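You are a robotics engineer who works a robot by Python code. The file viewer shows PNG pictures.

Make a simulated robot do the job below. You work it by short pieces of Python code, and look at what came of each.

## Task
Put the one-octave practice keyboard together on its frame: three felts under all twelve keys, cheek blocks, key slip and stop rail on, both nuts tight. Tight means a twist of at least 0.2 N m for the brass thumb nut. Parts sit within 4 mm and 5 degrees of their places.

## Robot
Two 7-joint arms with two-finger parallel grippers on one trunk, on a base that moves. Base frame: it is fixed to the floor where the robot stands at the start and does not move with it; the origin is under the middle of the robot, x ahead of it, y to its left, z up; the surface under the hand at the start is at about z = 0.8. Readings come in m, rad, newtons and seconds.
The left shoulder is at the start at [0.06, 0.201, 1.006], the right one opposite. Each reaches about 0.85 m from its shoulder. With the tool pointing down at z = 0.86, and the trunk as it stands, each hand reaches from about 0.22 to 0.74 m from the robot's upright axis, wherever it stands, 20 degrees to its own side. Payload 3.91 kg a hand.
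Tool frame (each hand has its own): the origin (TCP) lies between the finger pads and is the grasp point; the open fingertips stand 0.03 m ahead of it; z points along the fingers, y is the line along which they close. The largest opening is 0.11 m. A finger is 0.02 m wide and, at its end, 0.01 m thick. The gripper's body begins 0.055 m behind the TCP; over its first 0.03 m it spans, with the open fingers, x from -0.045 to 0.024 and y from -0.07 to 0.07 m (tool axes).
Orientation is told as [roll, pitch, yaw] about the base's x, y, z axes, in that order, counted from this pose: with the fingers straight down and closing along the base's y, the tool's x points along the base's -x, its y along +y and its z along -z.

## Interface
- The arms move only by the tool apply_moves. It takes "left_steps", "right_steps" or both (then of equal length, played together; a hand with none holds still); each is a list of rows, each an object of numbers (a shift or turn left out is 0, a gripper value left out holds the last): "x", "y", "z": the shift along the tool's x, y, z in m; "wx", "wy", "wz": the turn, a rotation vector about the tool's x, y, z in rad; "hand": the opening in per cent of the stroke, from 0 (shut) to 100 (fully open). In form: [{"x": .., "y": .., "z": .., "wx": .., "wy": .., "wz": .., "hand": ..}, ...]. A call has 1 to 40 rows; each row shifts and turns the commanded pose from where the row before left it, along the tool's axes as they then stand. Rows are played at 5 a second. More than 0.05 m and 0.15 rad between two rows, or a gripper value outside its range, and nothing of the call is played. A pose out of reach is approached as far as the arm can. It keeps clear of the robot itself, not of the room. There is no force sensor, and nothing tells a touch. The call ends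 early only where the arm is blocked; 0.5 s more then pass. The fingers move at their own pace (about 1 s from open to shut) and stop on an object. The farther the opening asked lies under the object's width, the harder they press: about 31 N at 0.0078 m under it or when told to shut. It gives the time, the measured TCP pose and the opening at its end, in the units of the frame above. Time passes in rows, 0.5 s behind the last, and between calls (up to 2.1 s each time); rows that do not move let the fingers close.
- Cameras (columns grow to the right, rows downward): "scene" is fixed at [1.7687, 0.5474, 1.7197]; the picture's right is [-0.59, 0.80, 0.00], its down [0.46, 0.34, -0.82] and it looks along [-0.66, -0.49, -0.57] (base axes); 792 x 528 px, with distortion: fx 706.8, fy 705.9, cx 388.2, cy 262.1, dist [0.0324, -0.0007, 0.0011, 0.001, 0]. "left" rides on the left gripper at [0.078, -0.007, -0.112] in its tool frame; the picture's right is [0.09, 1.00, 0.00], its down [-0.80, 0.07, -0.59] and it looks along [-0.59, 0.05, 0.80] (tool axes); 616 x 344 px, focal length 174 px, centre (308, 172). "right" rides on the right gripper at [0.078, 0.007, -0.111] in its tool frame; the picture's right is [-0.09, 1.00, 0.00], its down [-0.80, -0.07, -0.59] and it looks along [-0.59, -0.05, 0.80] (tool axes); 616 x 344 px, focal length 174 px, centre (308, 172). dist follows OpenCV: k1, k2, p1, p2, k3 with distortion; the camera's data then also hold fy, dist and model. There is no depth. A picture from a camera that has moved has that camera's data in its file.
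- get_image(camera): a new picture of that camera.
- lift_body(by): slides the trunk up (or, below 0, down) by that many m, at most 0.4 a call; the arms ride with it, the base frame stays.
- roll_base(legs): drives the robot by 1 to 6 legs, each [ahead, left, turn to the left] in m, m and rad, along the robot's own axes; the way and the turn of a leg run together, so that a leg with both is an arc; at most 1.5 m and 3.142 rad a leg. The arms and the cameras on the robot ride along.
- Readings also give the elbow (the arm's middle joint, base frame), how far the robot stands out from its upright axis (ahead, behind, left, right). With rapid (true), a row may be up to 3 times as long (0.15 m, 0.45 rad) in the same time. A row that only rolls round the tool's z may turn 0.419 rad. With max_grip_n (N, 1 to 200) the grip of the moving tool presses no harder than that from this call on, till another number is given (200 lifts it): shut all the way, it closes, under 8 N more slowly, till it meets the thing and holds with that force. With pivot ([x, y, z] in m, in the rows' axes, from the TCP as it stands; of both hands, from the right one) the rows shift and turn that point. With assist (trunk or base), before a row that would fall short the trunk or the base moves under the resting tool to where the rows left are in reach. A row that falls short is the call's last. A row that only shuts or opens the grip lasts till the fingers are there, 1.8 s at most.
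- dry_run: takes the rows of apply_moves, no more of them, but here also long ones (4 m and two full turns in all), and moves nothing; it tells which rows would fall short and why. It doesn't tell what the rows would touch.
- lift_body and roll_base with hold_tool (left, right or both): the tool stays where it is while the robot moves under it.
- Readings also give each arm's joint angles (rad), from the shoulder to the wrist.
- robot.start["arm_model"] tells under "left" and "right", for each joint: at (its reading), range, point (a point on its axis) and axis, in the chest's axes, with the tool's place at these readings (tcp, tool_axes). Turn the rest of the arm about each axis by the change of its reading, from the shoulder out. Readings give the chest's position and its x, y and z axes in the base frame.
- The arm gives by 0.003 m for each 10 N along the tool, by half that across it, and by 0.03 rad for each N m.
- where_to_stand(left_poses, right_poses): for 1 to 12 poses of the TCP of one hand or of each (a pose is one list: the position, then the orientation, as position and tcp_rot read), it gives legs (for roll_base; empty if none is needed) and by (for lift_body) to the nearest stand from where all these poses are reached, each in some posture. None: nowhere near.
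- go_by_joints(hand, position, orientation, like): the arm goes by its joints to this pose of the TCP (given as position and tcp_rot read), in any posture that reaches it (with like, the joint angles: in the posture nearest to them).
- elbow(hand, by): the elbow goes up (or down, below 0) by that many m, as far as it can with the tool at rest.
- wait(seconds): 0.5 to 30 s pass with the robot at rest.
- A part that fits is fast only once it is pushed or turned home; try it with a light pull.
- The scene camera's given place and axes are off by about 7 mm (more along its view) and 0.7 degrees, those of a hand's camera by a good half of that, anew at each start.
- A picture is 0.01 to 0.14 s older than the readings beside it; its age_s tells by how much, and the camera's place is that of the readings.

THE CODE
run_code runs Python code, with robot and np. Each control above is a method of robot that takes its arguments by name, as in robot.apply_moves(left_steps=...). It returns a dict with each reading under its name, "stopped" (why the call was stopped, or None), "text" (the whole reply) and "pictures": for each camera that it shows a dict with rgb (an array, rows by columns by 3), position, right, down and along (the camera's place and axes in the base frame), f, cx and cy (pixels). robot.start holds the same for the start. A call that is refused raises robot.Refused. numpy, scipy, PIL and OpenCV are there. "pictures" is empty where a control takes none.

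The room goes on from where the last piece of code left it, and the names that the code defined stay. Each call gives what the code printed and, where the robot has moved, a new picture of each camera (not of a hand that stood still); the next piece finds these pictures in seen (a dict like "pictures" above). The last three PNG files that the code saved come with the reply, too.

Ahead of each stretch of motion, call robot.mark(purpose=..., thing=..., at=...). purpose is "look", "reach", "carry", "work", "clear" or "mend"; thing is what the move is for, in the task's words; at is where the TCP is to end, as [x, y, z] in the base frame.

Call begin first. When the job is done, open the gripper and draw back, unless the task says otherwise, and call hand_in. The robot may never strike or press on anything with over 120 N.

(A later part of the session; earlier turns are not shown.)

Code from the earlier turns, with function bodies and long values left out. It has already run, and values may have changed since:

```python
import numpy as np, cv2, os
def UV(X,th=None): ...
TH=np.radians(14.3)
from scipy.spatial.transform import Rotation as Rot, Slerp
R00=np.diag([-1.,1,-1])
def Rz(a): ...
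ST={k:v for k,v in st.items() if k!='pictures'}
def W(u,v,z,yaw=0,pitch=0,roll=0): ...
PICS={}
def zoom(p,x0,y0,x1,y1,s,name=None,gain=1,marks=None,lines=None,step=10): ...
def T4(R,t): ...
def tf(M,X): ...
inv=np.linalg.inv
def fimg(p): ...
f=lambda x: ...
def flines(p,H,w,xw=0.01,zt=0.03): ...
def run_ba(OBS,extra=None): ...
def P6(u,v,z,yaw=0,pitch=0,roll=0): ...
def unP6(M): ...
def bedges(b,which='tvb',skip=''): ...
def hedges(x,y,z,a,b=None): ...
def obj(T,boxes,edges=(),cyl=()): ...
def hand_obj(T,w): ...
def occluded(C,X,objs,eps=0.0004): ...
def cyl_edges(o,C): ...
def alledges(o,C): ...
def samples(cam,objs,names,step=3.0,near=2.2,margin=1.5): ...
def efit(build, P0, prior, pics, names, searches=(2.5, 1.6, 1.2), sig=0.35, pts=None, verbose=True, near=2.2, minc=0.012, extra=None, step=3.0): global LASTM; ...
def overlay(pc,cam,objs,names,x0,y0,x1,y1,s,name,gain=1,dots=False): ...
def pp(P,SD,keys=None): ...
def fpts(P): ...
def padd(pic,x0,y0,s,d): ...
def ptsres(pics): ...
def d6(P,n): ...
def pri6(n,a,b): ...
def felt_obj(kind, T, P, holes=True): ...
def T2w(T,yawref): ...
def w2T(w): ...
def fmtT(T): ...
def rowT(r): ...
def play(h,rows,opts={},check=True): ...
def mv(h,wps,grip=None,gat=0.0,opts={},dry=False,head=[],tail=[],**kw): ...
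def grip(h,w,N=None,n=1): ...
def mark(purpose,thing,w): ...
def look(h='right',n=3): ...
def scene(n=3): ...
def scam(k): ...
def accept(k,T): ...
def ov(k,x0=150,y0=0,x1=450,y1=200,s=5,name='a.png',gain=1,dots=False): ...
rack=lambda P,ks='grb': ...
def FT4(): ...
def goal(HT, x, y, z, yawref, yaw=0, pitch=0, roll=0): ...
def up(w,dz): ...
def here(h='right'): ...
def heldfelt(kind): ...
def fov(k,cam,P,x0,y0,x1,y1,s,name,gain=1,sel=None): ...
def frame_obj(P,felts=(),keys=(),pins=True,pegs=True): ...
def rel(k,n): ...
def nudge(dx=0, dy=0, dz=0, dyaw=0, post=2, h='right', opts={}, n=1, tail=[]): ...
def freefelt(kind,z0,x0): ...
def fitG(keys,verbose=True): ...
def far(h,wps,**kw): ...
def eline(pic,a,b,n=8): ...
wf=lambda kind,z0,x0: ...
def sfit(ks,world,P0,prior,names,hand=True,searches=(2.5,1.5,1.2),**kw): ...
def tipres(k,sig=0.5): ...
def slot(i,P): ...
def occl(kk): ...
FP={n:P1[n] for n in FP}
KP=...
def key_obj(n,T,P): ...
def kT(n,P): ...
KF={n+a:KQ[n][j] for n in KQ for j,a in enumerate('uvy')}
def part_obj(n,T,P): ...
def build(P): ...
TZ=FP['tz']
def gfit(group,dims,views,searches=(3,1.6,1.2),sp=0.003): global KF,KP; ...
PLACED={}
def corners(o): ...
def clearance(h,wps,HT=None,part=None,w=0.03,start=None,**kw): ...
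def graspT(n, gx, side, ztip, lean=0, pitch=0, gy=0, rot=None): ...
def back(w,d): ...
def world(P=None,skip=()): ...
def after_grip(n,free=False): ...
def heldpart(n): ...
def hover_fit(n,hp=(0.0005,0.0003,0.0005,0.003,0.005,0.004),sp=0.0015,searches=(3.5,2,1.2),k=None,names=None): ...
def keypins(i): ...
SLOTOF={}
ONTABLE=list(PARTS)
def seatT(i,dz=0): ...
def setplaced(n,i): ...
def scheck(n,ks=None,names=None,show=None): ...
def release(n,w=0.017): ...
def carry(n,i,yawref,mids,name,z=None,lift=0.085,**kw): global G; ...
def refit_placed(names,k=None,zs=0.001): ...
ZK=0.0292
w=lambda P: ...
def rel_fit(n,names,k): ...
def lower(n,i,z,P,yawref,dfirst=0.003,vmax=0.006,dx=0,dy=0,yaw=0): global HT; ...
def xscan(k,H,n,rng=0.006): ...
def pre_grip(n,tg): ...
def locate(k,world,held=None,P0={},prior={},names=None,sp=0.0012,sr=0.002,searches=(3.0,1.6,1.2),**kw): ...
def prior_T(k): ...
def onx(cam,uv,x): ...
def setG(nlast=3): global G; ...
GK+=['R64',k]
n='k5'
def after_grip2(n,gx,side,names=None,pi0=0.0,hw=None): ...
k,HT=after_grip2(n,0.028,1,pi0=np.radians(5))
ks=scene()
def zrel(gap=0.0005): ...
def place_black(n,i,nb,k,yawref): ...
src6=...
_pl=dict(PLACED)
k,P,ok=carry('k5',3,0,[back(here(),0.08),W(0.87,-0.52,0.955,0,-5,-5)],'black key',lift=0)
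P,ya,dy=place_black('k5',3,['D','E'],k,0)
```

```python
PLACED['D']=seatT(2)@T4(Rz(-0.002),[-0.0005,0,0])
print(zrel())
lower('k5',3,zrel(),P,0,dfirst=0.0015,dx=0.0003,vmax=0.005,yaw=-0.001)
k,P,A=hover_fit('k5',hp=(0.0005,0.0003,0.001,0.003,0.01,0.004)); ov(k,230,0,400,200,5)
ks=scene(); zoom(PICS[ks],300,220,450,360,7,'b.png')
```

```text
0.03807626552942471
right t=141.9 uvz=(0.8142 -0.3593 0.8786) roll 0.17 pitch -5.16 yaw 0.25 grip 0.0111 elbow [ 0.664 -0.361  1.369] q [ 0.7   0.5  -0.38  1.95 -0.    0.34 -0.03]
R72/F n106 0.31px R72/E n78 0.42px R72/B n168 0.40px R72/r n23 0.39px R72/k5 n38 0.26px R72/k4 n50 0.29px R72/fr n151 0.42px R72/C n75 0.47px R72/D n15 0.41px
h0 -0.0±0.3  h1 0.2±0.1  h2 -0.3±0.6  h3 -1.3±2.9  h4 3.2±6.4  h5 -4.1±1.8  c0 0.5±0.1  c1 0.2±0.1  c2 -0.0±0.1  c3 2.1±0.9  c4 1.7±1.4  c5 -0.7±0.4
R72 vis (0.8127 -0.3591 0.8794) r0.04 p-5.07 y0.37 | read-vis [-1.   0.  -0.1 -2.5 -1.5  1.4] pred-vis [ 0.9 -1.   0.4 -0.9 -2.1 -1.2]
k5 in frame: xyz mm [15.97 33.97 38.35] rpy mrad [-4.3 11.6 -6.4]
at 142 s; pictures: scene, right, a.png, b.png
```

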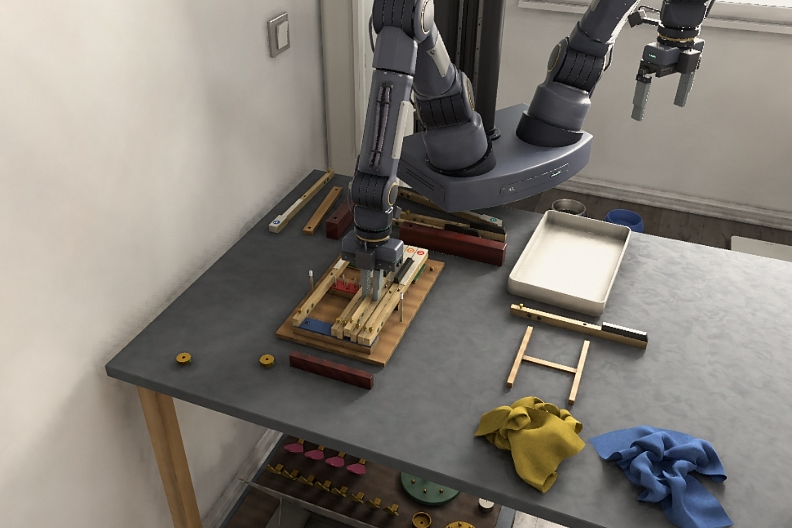

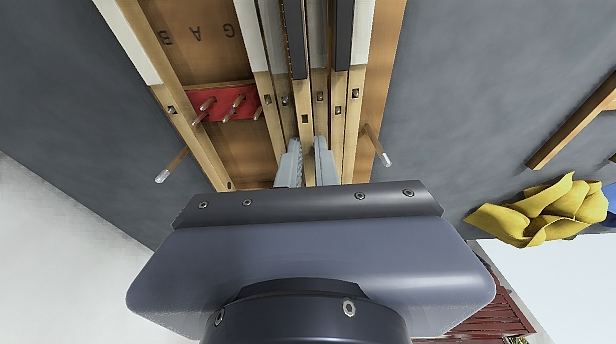

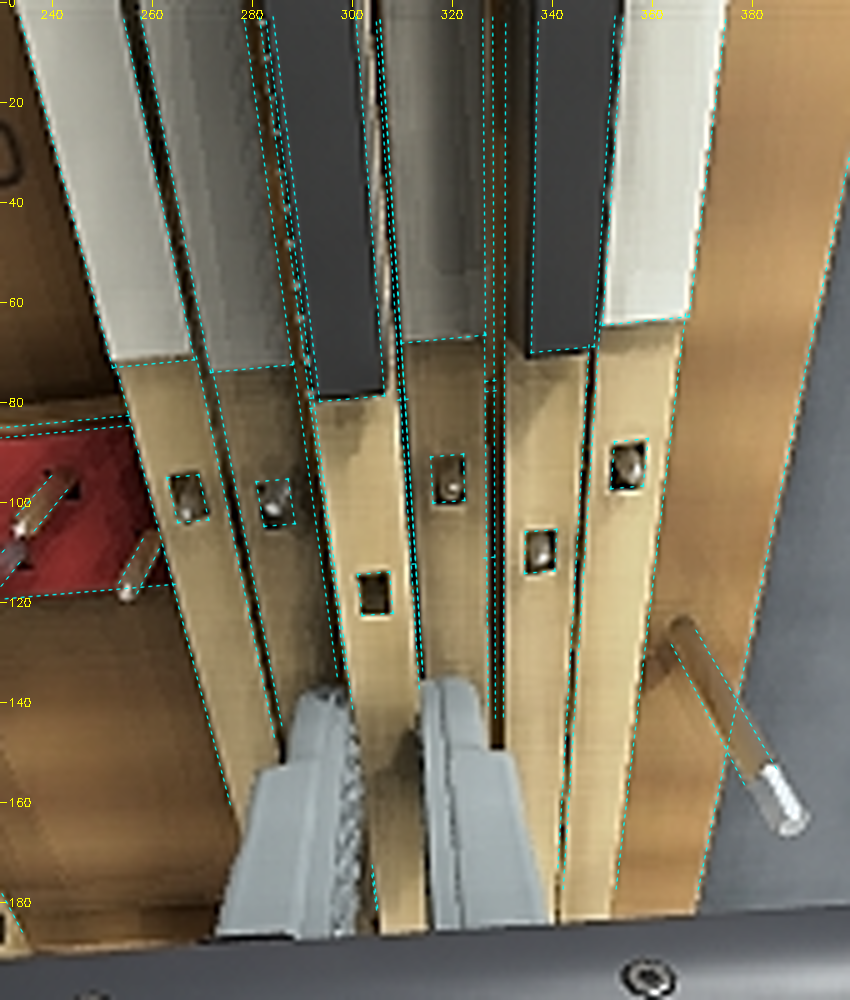

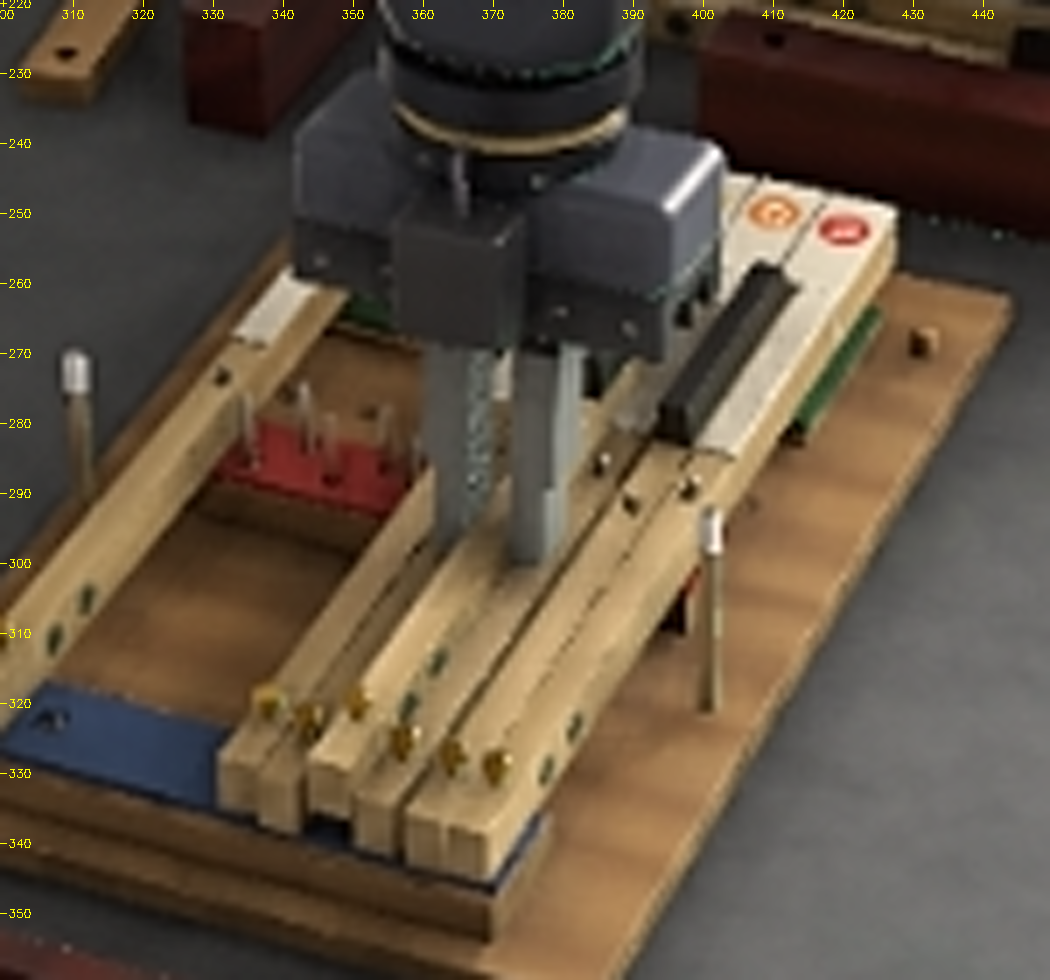

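```python
GK.append(k)
release('black key'); setplaced('k5',3)
k=refit_placed(['k5'],zs=0.002); ov(k,230,0,400,200,4,'c.png')
setG()
n='A'; tg=T2w(graspT(n,-0.045,-1,0.006),TH); print(fmtT(w2T(tg)))
wps=[up(here(),0.06),W(0.66,-0.60,0.94,0),up(tg,0.085),tg]; m=clearance('right',wps,w=0.03); assert m['stud']>0.005 and m['wall']>0.015 and m['chest']>0.05
far('right',wps,dry=True)
```

```text
right t=142.7 uvz=(0.8144 -0.3593 0.8785) roll 0.23 pitch -5.10 yaw 0.83 grip 0.0172 elbow [ 0.662 -0.356  1.366] q [ 0.7   0.5  -0.37  1.94 -0.    0.34 -0.04]
R74/F n106 0.30px R74/E n78 0.39px R74/B n179 0.41px R74/r n21 0.44px R74/k4 n58 0.40px R74/k5 n58 0.22px R74/fr n150 0.44px R74/C n75 0.46px R74/D n15 0.43px
k5_0 1.7±0.3  k5_1 0.9±0.1  k5_2 -2.6±0.9  k5_5 -0.9±1.6
R74 vis (0.8129 -0.3591 0.8795) r0.09 p-4.98 y0.88 | read-vis [-1.  -0.6  0.3 -2.3 -2.2  1. ] pred-vis [ 0.2  0.1  0.1  1.7 -1.6  8.9]
(0.4980 -0.7023 0.8363) r0.00 p0.00 y-0.01
clear {'wall': 0.025, 'chest': 0.132, 'stud': 0.031}
16 every row is in reach
at 143 s; pictures: scene, right, c.png
```

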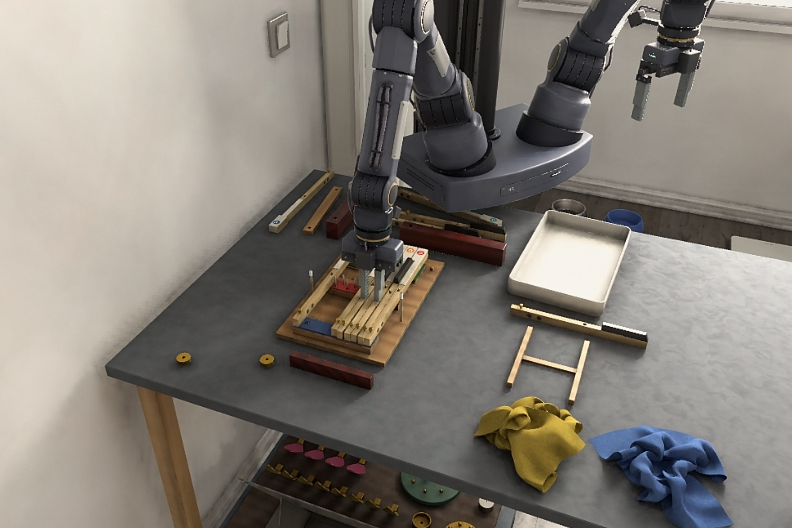

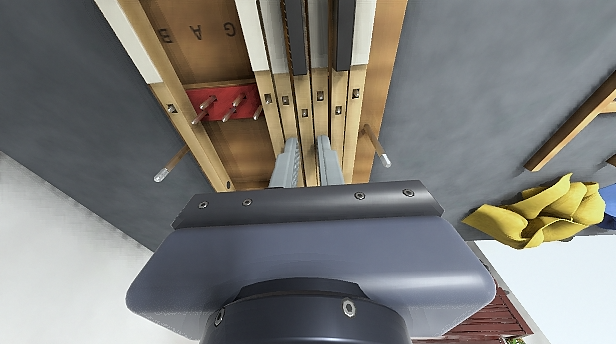

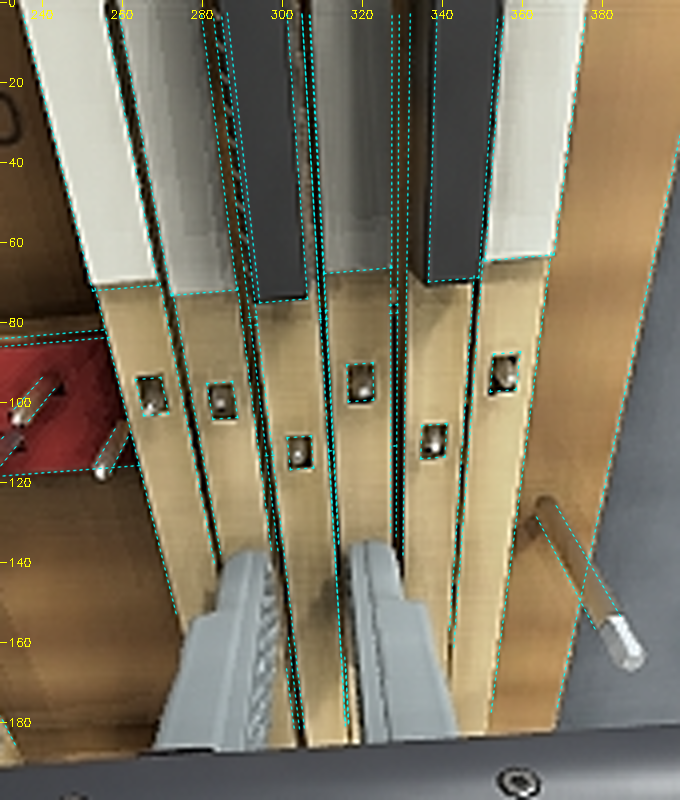

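```python
PLACED['k5']=seatT(3)@T4(Rz(-0.001),[0.0007,0.0008,0])
mark('reach','A key',tg)
far('right',wps,grip=0.028,gat=1.0,tail=[dict(hand=0.0)],vmax=0.04)
k,HT=after_grip2(n,-0.045,-1); GK.append(k); ov(k,100,0,616,200,3)
ks=scheck('k5'); zoom(PICS[ks],250,130,450,380,5,'b.png')
```

```text
right t=147.7 uvz=(0.4985 -0.7028 0.8342) roll 0.06 pitch 0.00 yaw 0.20 grip 0.0115 elbow [ 0.602 -0.575  1.308] q [ 2.01  0.68 -0.41  1.94  1.08  0.56 -2.27]
xscan -0.9 mm score 1.79
R75/k3 n48 0.32px R75/ch2 n135 0.57px R75/rail n174 0.22px R75/A n152 0.25px R75/fr n109 0.44px R75/ch1 n6 0.86px
x -1.1±0.2  y 0.1±0.1  z 35.0±0.4  ro -0.8±4.0  pi -0.3±4.9  ya -0.3±1.6  c0 -0.4±0.2  c1 0.9±0.1  c2 -0.8±0.3  c3 4.4±1.1  c4 3.0±1.3  c5 -2.4±0.7
R75 vis (0.4986 -0.7022 0.8356) r-0.20 p0.15 y0.23 | read-vis [ 0.3 -1.1  1.3 -4.7 -3.2  1.8] pred-vis [ 0.6 -0.1 -0.6 -3.5 -2.5  4.2]
xscan 0.0 mm score 1.81
grip depth mm 11.4
S76/fr n206 0.39px S76/k5 n77 0.30px
x 0.4±1.1  y -0.2±0.5  z 0.2±0.9  ro 21.6±16.1  pi 3.6±4.0  ya 3.7±2.7
at 148 s; pictures: scene, right, a.png, b.png
```

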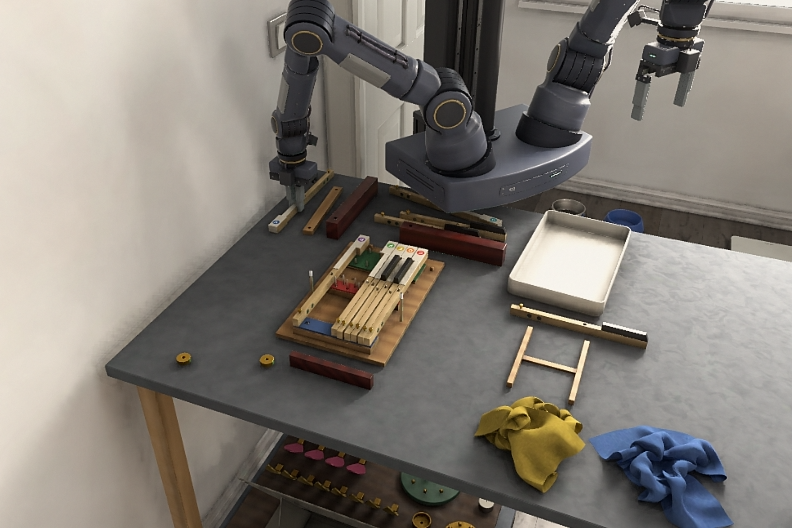

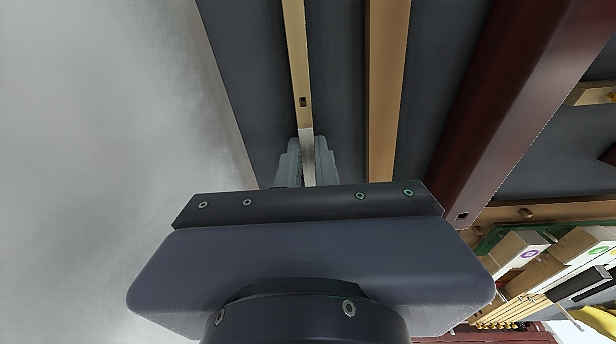

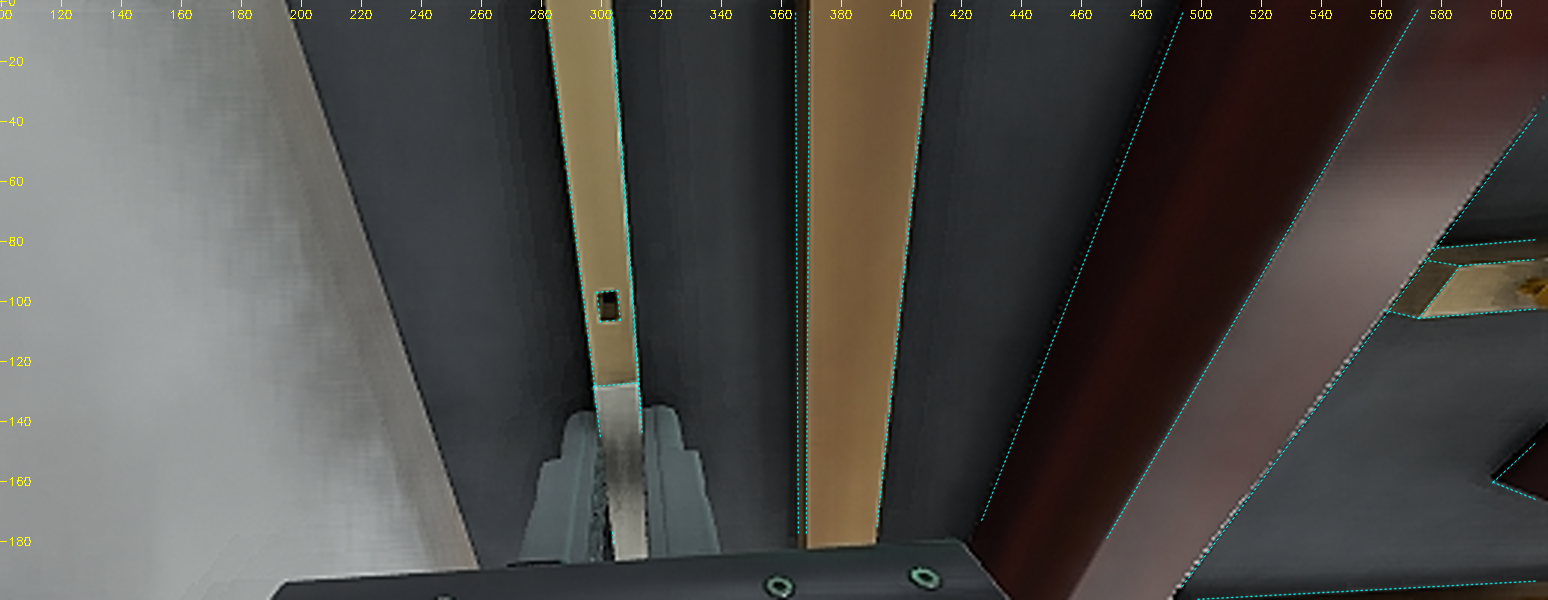

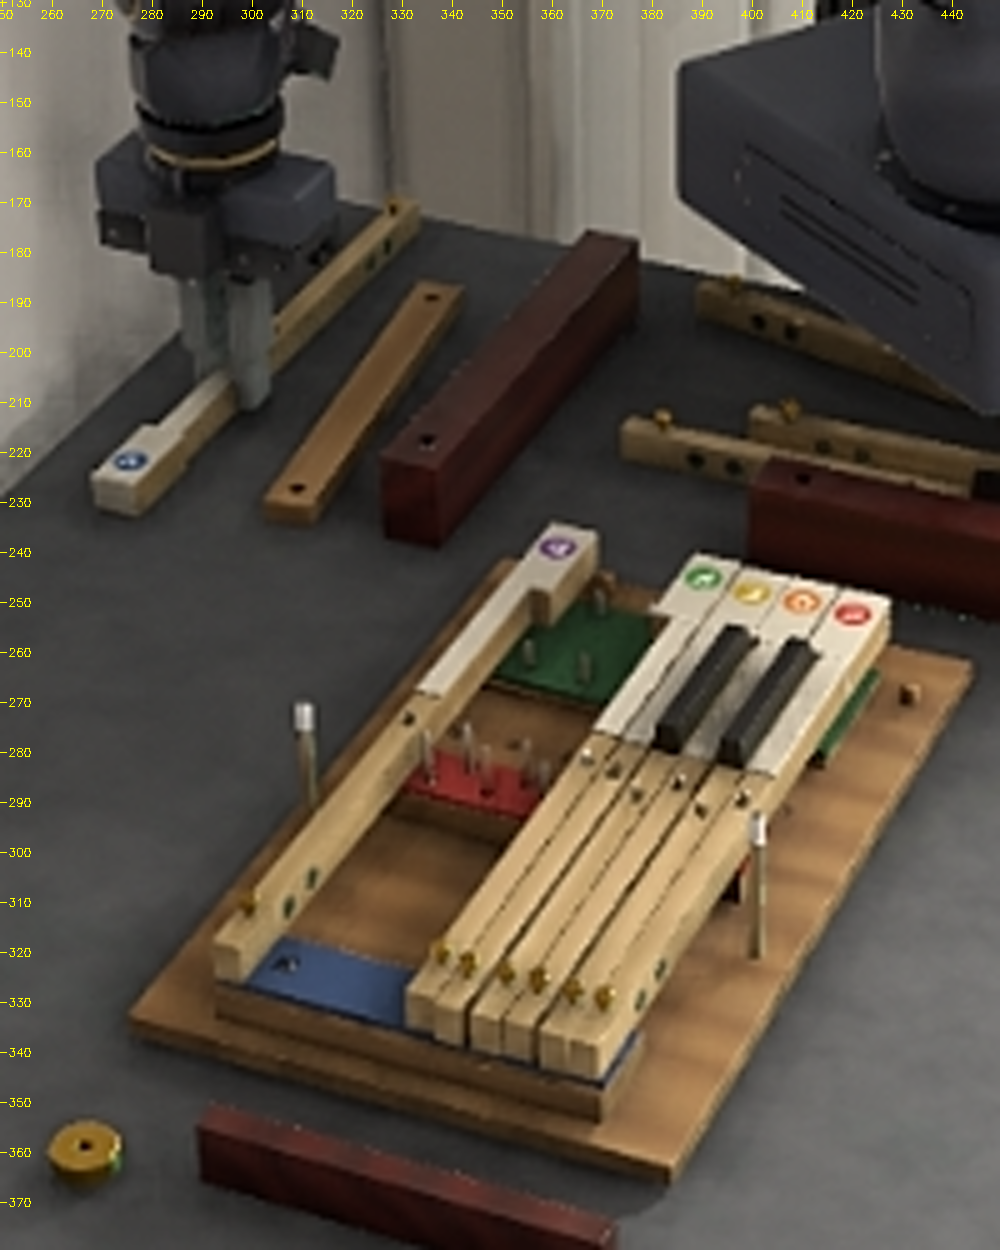

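```python
import inspect, types
g=globals()
fs=[k for k,v in g.items() if isinstance(v,types.FunctionType)]
print(len(fs))
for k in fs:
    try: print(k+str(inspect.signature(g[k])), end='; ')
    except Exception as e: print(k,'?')
print()
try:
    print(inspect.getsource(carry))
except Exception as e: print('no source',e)
print(n, here(), HT)
```

```text
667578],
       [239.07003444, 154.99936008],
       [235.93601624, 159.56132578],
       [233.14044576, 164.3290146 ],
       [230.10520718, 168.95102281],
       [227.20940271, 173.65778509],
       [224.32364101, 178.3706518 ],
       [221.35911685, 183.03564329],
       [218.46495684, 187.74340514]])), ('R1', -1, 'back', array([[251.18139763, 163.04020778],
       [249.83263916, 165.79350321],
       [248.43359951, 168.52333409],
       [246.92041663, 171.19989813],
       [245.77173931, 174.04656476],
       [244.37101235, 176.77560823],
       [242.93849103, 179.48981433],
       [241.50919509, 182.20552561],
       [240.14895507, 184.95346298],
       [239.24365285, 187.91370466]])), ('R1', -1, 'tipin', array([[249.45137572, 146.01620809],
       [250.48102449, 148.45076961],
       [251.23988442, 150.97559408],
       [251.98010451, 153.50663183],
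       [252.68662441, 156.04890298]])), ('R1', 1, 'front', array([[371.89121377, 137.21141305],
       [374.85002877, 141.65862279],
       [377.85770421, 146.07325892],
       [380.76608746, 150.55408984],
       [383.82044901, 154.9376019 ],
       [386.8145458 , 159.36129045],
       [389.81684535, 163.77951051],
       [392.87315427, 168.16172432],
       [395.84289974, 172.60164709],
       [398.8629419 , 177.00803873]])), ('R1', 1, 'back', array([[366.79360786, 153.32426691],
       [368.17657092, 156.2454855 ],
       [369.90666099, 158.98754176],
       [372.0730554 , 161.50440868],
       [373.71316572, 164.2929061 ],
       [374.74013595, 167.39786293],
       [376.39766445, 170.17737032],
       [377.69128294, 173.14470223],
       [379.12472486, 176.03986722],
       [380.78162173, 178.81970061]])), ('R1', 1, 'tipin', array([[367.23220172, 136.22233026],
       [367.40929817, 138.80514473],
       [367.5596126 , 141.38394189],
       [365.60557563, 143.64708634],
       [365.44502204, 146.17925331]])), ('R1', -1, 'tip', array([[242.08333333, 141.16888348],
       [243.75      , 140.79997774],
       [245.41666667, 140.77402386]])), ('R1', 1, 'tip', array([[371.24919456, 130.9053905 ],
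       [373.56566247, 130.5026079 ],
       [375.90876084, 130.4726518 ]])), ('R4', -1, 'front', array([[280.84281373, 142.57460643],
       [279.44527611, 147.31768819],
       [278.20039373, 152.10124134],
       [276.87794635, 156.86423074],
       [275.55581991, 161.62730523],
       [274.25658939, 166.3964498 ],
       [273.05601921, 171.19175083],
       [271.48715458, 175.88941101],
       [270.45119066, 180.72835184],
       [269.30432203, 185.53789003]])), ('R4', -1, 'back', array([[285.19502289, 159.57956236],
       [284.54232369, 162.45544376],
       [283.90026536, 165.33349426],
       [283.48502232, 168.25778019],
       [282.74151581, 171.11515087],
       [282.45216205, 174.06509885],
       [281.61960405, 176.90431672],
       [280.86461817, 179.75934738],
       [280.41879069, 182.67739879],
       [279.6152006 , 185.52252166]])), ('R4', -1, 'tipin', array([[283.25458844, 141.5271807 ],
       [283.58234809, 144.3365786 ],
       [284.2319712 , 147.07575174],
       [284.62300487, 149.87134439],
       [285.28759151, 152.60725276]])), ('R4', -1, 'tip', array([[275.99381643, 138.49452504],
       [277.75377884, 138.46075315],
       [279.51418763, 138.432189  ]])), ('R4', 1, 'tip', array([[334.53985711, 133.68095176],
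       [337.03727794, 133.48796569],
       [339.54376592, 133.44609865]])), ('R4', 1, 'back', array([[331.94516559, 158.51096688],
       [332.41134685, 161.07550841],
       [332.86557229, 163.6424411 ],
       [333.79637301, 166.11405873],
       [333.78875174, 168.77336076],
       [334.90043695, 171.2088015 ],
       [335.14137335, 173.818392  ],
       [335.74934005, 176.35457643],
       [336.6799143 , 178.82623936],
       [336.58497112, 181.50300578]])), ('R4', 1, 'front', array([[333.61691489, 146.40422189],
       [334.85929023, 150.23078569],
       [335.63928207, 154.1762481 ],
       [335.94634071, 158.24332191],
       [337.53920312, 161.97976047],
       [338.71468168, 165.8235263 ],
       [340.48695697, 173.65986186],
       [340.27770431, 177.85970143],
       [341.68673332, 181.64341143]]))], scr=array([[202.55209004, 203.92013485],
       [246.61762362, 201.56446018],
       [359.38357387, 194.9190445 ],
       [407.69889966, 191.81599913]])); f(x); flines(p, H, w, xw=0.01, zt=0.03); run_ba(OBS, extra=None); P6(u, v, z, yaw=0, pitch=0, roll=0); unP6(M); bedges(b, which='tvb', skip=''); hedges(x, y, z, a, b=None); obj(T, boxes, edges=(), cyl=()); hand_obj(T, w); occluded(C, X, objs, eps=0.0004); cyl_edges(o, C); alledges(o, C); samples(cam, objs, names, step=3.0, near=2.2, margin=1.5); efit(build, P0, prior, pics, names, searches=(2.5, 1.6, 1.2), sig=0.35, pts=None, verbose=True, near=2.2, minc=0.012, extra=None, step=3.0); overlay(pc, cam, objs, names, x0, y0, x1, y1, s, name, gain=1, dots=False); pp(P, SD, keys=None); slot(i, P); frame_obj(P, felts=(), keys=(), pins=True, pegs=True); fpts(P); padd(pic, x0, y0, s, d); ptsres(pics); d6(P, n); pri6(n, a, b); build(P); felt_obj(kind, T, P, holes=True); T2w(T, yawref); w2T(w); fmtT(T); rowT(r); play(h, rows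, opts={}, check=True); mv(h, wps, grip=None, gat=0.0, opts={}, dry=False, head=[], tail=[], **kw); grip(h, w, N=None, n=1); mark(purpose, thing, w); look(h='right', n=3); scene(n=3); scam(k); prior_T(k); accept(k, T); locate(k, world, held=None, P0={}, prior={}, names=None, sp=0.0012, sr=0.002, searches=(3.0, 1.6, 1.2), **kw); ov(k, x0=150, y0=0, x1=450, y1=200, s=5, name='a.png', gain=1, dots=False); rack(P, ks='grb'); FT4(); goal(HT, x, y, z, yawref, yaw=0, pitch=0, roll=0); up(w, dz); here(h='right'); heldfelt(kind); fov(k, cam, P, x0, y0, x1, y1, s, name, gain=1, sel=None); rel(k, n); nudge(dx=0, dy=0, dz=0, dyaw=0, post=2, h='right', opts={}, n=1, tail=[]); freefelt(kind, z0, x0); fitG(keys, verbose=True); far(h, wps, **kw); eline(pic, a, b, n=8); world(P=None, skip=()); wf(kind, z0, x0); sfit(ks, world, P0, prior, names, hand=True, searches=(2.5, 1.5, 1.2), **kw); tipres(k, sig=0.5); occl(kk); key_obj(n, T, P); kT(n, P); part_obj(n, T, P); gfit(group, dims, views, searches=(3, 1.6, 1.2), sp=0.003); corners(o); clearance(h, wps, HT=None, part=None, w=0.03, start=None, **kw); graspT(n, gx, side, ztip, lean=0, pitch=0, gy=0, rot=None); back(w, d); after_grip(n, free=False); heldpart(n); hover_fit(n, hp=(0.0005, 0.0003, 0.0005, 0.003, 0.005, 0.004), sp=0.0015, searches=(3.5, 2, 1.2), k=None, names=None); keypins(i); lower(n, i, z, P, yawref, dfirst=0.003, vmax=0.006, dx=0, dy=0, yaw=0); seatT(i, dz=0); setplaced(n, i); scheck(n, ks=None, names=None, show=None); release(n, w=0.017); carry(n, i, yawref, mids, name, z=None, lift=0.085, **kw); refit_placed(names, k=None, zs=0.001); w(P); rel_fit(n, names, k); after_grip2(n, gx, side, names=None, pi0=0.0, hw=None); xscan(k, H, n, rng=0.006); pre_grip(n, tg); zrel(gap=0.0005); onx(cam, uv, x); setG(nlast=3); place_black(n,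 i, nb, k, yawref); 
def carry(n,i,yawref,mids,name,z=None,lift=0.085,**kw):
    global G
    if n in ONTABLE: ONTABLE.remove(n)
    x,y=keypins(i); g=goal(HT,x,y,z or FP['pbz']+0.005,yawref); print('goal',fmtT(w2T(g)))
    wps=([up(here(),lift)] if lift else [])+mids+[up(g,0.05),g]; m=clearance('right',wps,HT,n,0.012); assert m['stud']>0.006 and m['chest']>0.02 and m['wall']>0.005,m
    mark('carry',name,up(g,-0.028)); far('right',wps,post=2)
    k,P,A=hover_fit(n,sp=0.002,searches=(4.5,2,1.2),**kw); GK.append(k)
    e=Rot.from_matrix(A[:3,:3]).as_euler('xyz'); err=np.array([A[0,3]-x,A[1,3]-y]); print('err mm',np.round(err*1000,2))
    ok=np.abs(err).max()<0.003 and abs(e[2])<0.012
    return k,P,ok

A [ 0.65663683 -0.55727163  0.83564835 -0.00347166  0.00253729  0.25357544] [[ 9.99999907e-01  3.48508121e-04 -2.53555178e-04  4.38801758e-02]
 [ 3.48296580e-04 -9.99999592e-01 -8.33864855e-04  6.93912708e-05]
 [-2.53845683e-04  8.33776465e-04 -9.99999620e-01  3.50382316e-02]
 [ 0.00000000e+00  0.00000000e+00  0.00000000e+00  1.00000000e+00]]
at 148 s; pictures: none, as the robot has not moved
```

```python
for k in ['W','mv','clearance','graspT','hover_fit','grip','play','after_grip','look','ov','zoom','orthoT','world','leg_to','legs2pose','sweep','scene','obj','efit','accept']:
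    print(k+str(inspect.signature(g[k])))
print(KP); print(FP)
setG()
x,y=keypins(9); gl=goal(HT,x,y,FP['pbz']+0.005,-180); print(fmtT(w2T(gl)))
mids=[W(0.62,-0.63,0.945,-20),W(0.70,-0.57,0.95,-100)]
wps=[up(here(),0.09)]+mids+[up(gl,0.05),gl]
print(clearance('right',wps,HT,'A',0.012))
r=far('right',wps,dry=True); print(r if not isinstance(r,dict) else r.get('text'))
```

```text
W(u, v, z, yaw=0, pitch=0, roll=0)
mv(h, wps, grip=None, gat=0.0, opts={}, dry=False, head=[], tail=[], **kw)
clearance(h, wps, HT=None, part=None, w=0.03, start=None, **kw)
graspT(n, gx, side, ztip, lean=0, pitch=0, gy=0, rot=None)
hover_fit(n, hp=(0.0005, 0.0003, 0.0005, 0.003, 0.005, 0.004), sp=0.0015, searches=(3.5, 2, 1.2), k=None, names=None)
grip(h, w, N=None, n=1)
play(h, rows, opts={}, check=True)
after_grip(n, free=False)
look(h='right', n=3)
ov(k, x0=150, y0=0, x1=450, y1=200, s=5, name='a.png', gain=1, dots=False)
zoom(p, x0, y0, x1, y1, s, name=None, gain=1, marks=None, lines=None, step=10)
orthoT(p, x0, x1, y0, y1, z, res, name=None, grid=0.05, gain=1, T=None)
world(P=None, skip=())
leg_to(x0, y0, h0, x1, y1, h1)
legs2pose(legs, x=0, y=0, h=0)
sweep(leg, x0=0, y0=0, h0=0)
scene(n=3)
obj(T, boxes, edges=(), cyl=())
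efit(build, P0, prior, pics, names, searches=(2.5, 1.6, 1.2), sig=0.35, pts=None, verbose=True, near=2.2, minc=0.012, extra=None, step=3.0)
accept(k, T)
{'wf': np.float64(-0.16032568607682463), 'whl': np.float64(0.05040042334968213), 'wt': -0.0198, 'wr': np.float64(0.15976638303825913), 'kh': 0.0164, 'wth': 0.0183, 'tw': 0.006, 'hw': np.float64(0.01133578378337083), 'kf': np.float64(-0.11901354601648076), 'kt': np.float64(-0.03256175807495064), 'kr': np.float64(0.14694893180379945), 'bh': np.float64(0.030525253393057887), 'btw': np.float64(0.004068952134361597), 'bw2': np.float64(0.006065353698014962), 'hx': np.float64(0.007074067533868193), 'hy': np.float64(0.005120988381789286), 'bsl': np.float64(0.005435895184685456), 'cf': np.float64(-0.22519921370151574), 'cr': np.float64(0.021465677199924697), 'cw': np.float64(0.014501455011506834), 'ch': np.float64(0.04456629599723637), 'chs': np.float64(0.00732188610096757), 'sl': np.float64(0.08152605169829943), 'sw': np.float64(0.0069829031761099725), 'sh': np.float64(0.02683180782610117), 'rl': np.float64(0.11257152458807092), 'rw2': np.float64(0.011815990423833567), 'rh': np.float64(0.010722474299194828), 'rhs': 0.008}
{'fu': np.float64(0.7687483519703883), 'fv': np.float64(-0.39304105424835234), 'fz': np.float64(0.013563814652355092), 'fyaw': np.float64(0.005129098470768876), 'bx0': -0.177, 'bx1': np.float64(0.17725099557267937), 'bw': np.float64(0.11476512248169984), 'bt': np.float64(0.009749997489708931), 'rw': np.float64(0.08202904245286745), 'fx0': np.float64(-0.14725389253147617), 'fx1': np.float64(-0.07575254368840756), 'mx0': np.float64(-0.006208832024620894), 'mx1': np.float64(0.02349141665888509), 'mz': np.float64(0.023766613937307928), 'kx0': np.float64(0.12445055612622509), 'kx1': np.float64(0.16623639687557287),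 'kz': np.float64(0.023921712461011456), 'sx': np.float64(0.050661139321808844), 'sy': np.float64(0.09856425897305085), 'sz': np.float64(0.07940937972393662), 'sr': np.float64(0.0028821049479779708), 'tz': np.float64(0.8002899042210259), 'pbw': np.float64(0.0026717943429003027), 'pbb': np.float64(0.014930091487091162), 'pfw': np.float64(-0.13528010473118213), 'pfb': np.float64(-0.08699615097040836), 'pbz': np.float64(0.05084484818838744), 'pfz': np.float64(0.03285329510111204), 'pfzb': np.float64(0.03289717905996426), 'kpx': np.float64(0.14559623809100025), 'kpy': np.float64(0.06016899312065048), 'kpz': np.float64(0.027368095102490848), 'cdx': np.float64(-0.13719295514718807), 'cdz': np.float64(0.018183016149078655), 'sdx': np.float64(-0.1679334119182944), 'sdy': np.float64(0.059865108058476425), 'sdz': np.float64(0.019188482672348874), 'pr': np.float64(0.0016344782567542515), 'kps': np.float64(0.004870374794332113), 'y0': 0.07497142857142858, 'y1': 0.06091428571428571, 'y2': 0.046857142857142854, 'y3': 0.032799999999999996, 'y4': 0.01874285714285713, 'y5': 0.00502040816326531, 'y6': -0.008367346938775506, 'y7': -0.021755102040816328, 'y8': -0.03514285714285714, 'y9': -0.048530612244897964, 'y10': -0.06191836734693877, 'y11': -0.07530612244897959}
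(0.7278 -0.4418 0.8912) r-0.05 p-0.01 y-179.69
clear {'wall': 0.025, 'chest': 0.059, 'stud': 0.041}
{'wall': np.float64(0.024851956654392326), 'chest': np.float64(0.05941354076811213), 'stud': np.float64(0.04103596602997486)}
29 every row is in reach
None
at 148 s; pictures: scene
```

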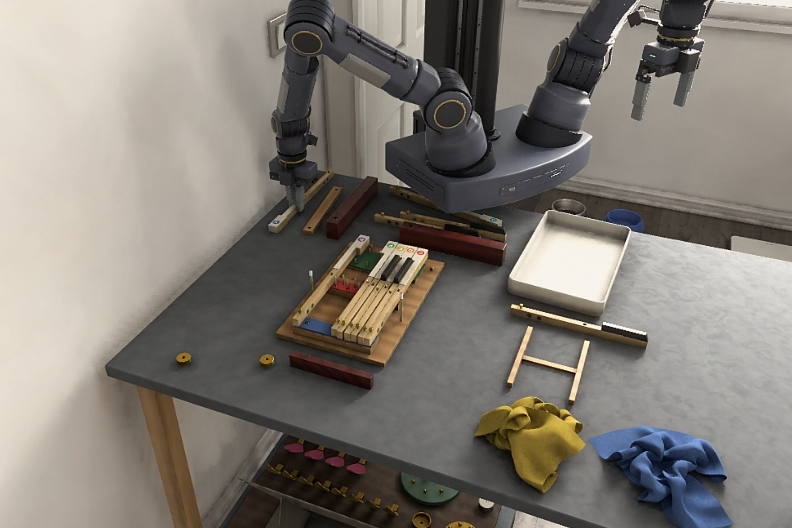

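```python
k,P,ok=carry('A',9,-180,mids,'A key',lift=0.09); print(ok)
ov(k,130,0,490,240,4)
```

```text
goal (0.7278 -0.4418 0.8912) r-0.05 p-0.01 y-179.69
clear {'wall': 0.025, 'chest': 0.058, 'stud': 0.041}
right t=154.0 uvz=(0.7286 -0.4394 0.8895) roll -0.11 pitch -0.17 yaw -179.48 grip 0.0115 elbow [ 0.672 -0.254  1.337] q [ 0.29  0.73 -1.27  2.14  1.15  0.68  1.85]
R77/g n2 0.51px R77/F n155 0.47px R77/E n84 0.19px R77/B n66 0.46px R77/r n17 0.38px R77/k4 n98 0.26px R77/k5 n94 0.30px R77/fr n185 0.38px R77/A n152 0.23px R77/C n58 0.65px R77/D n55 0.27px
h0 -0.2±0.2  h1 0.3±0.1  h2 0.3±0.4  h3 0.5±2.7  h4 0.3±4.9  h5 0.2±1.5  c0 0.3±0.1  c1 -0.4±0.1  c2 0.3±0.1  c3 1.7±1.1  c4 -1.1±1.3  c5 1.0±0.4
R77 vis (0.7286 -0.4403 0.8899) r-0.20 p-0.17 y-179.63 | read-vis [-0.2  0.1  0.1 -1.4  0.6 -1.6] pred-vis [-0.8  1.5 -1.3 -2.6  2.7  1. ]
A in frame: xyz mm [  3.23 -46.64  54.77] rpy mrad [3.1 3.  1.2]
err mm [0.55 1.89]
True
at 154 s; pictures: scene, right, a.png
```

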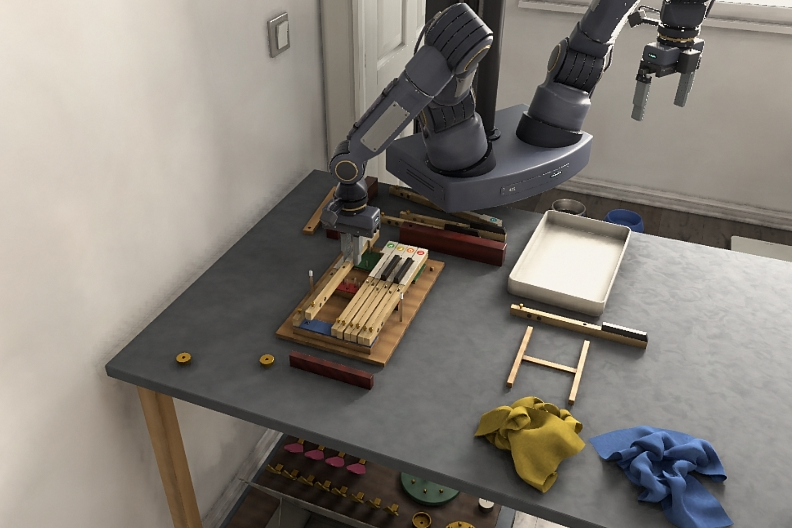

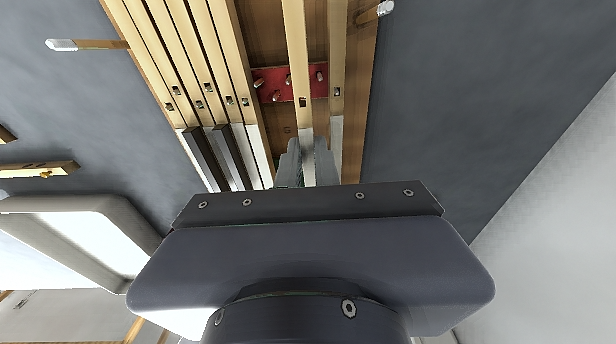

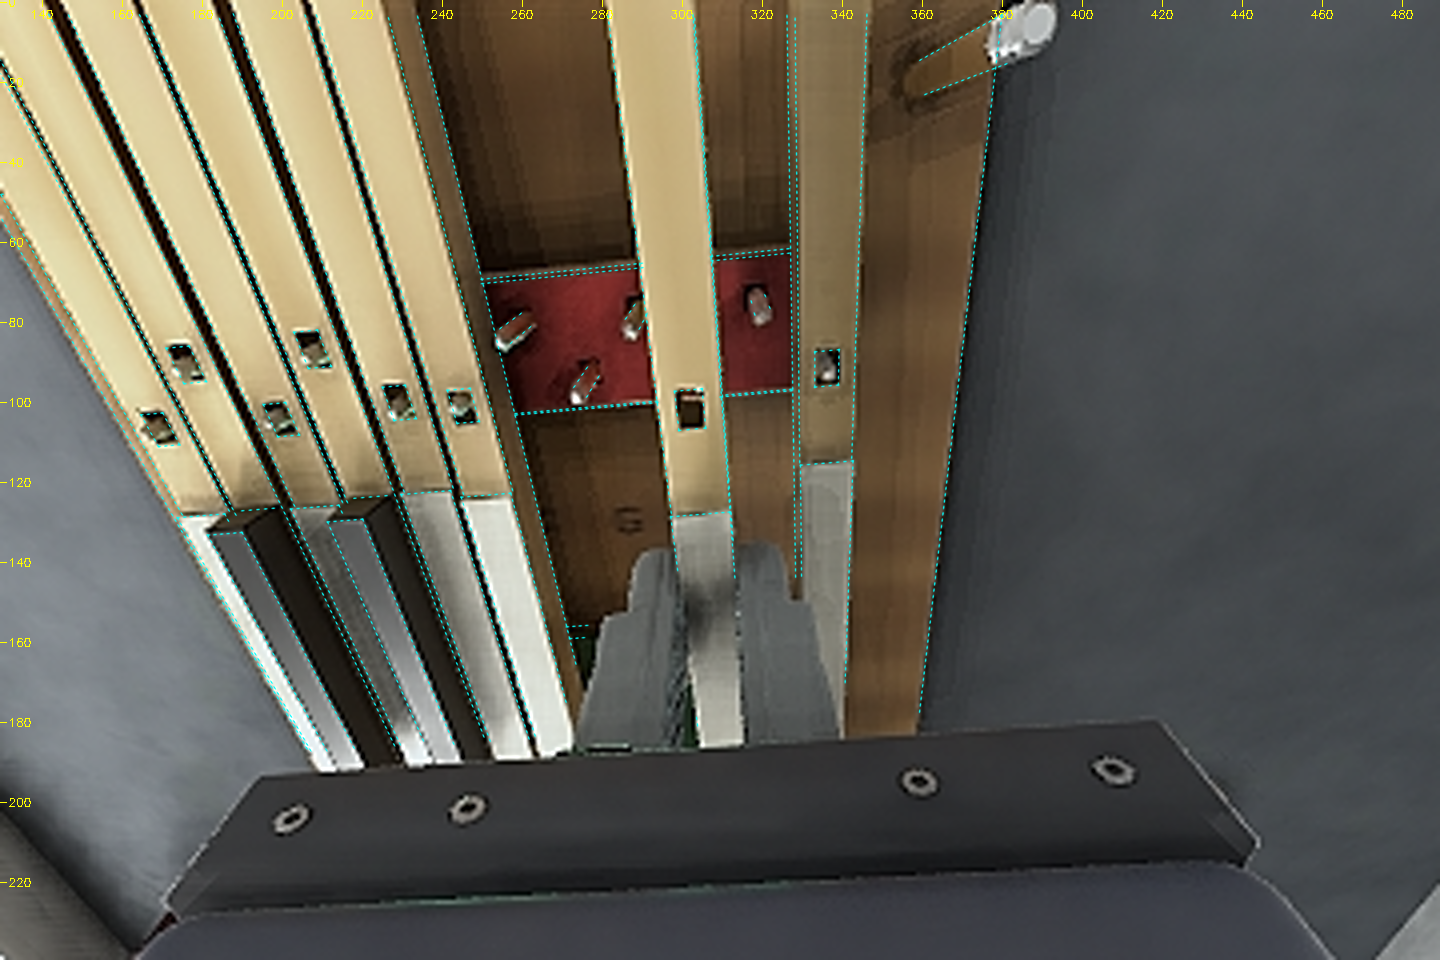

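```python
mark('carry','A key',up(here(),-0.025))
lower('A',9,ZK+0.0005,P,-180,yaw=-0.001)
k,P,A=hover_fit('A')
ov(k,130,0,490,240,4)
```

```text
right t=155.9 uvz=(0.7286 -0.4425 0.8645) roll -0.11 pitch -0.11 yaw -179.54 grip 0.0115 elbow [ 0.684 -0.261  1.321] q [ 0.38  0.77 -1.17  2.13  1.24  0.64  1.77]
R78/g n2 0.87px R78/F n187 0.53px R78/E n113 0.17px R78/B n84 0.41px R78/k4 n94 0.34px R78/k5 n96 0.35px R78/fr n131 0.44px R78/A n152 0.20px R78/C n81 0.53px R78/D n65 0.39px
h0 0.1±0.2  h1 0.0±0.1  h2 0.2±0.4  h3 1.1±2.7  h4 1.1±4.9  h5 -1.1±1.5  c0 -0.9±0.1  c1 -0.2±0.1  c2 -0.4±0.1  c3 4.6±1.1  c4 -2.0±1.1  c5 -0.4±0.4
R78 vis (0.7278 -0.4423 0.8651) r-0.45 p-0.24 y-179.62 | read-vis [ 1.1  0.3  0.4 -4.7  2.3 -0.2] pred-vis [ 0.3 -0.3  0.2 -4.5  1.3  2.3]
A in frame: xyz mm [  2.45 -48.51  30.13] rpy mrad [8.6 5.4 0.2]
at 156 s; pictures: scene, right, a.png
```

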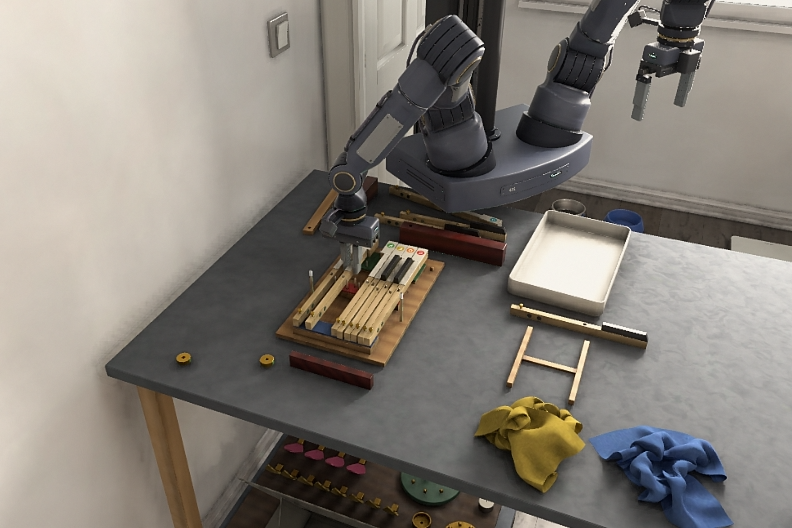

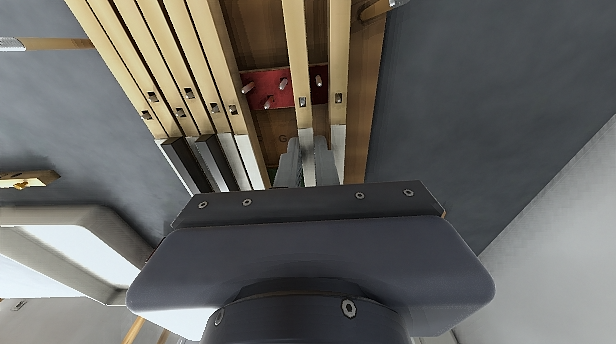

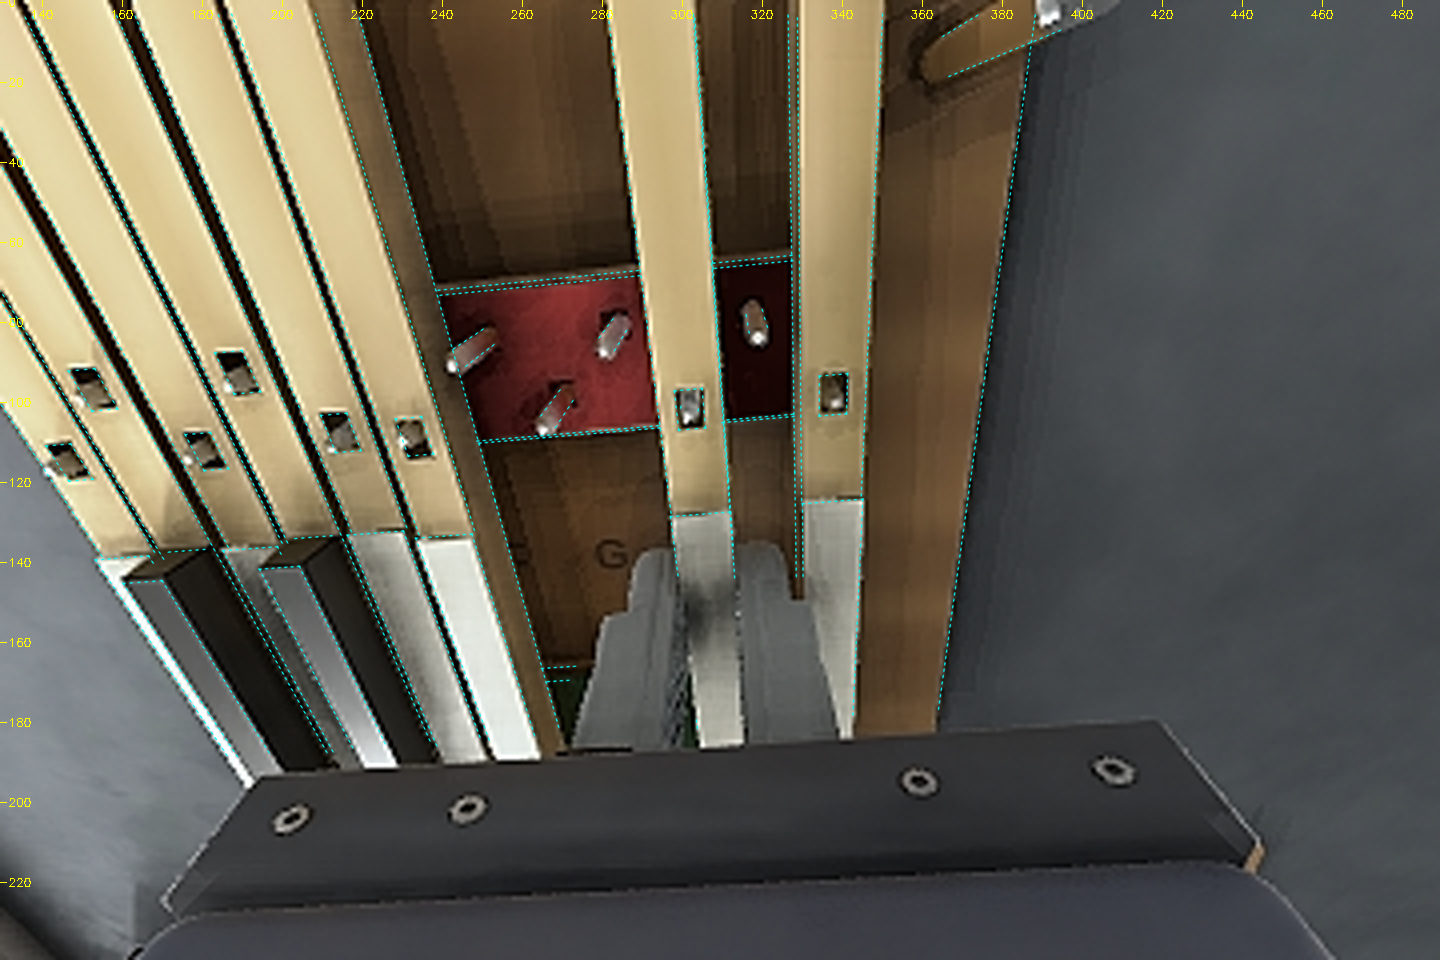

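```python
release('A key'); setplaced('A',9)
print(ONTABLE, {a:round(float(KF['k1'+a]),4) for a in 'uvy'})
print('left',UV(ST['left_position']) if 'left_position' in ST else list(ST.keys()))
ks=scene()
zoom(PICS[ks],480,200,680,400,5,'a.png')
tg=graspT('k1',0.035,1,0.0105); print(tg, np.degrees(tg[3:]) if len(tg)==6 else '')
```

```text
right t=156.6 uvz=(0.7294 -0.4427 0.8643) roll -0.11 pitch -0.11 yaw -179.54 grip 0.0174 elbow [ 0.69  -0.264  1.322] q [ 0.38  0.77 -1.17  2.12  1.25  0.64  1.78]
['G', 'k1', 'k2', 'k3', 'ch1', 'ch2', 'slip', 'rail'] {'u': 0.6965, 'v': 0.0466, 'y': -1.5885}
left [0.46981772 0.08891031 1.2097    ]
[[-0.22982878  0.97323108  0.          0.67148218]
 [ 0.97323108  0.22982878  0.          0.18311468]
 [ 0.          0.         -1.          0.8407899 ]
 [ 0.          0.          0.          1.        ]]
at 157 s; pictures: scene, right, a.png
```

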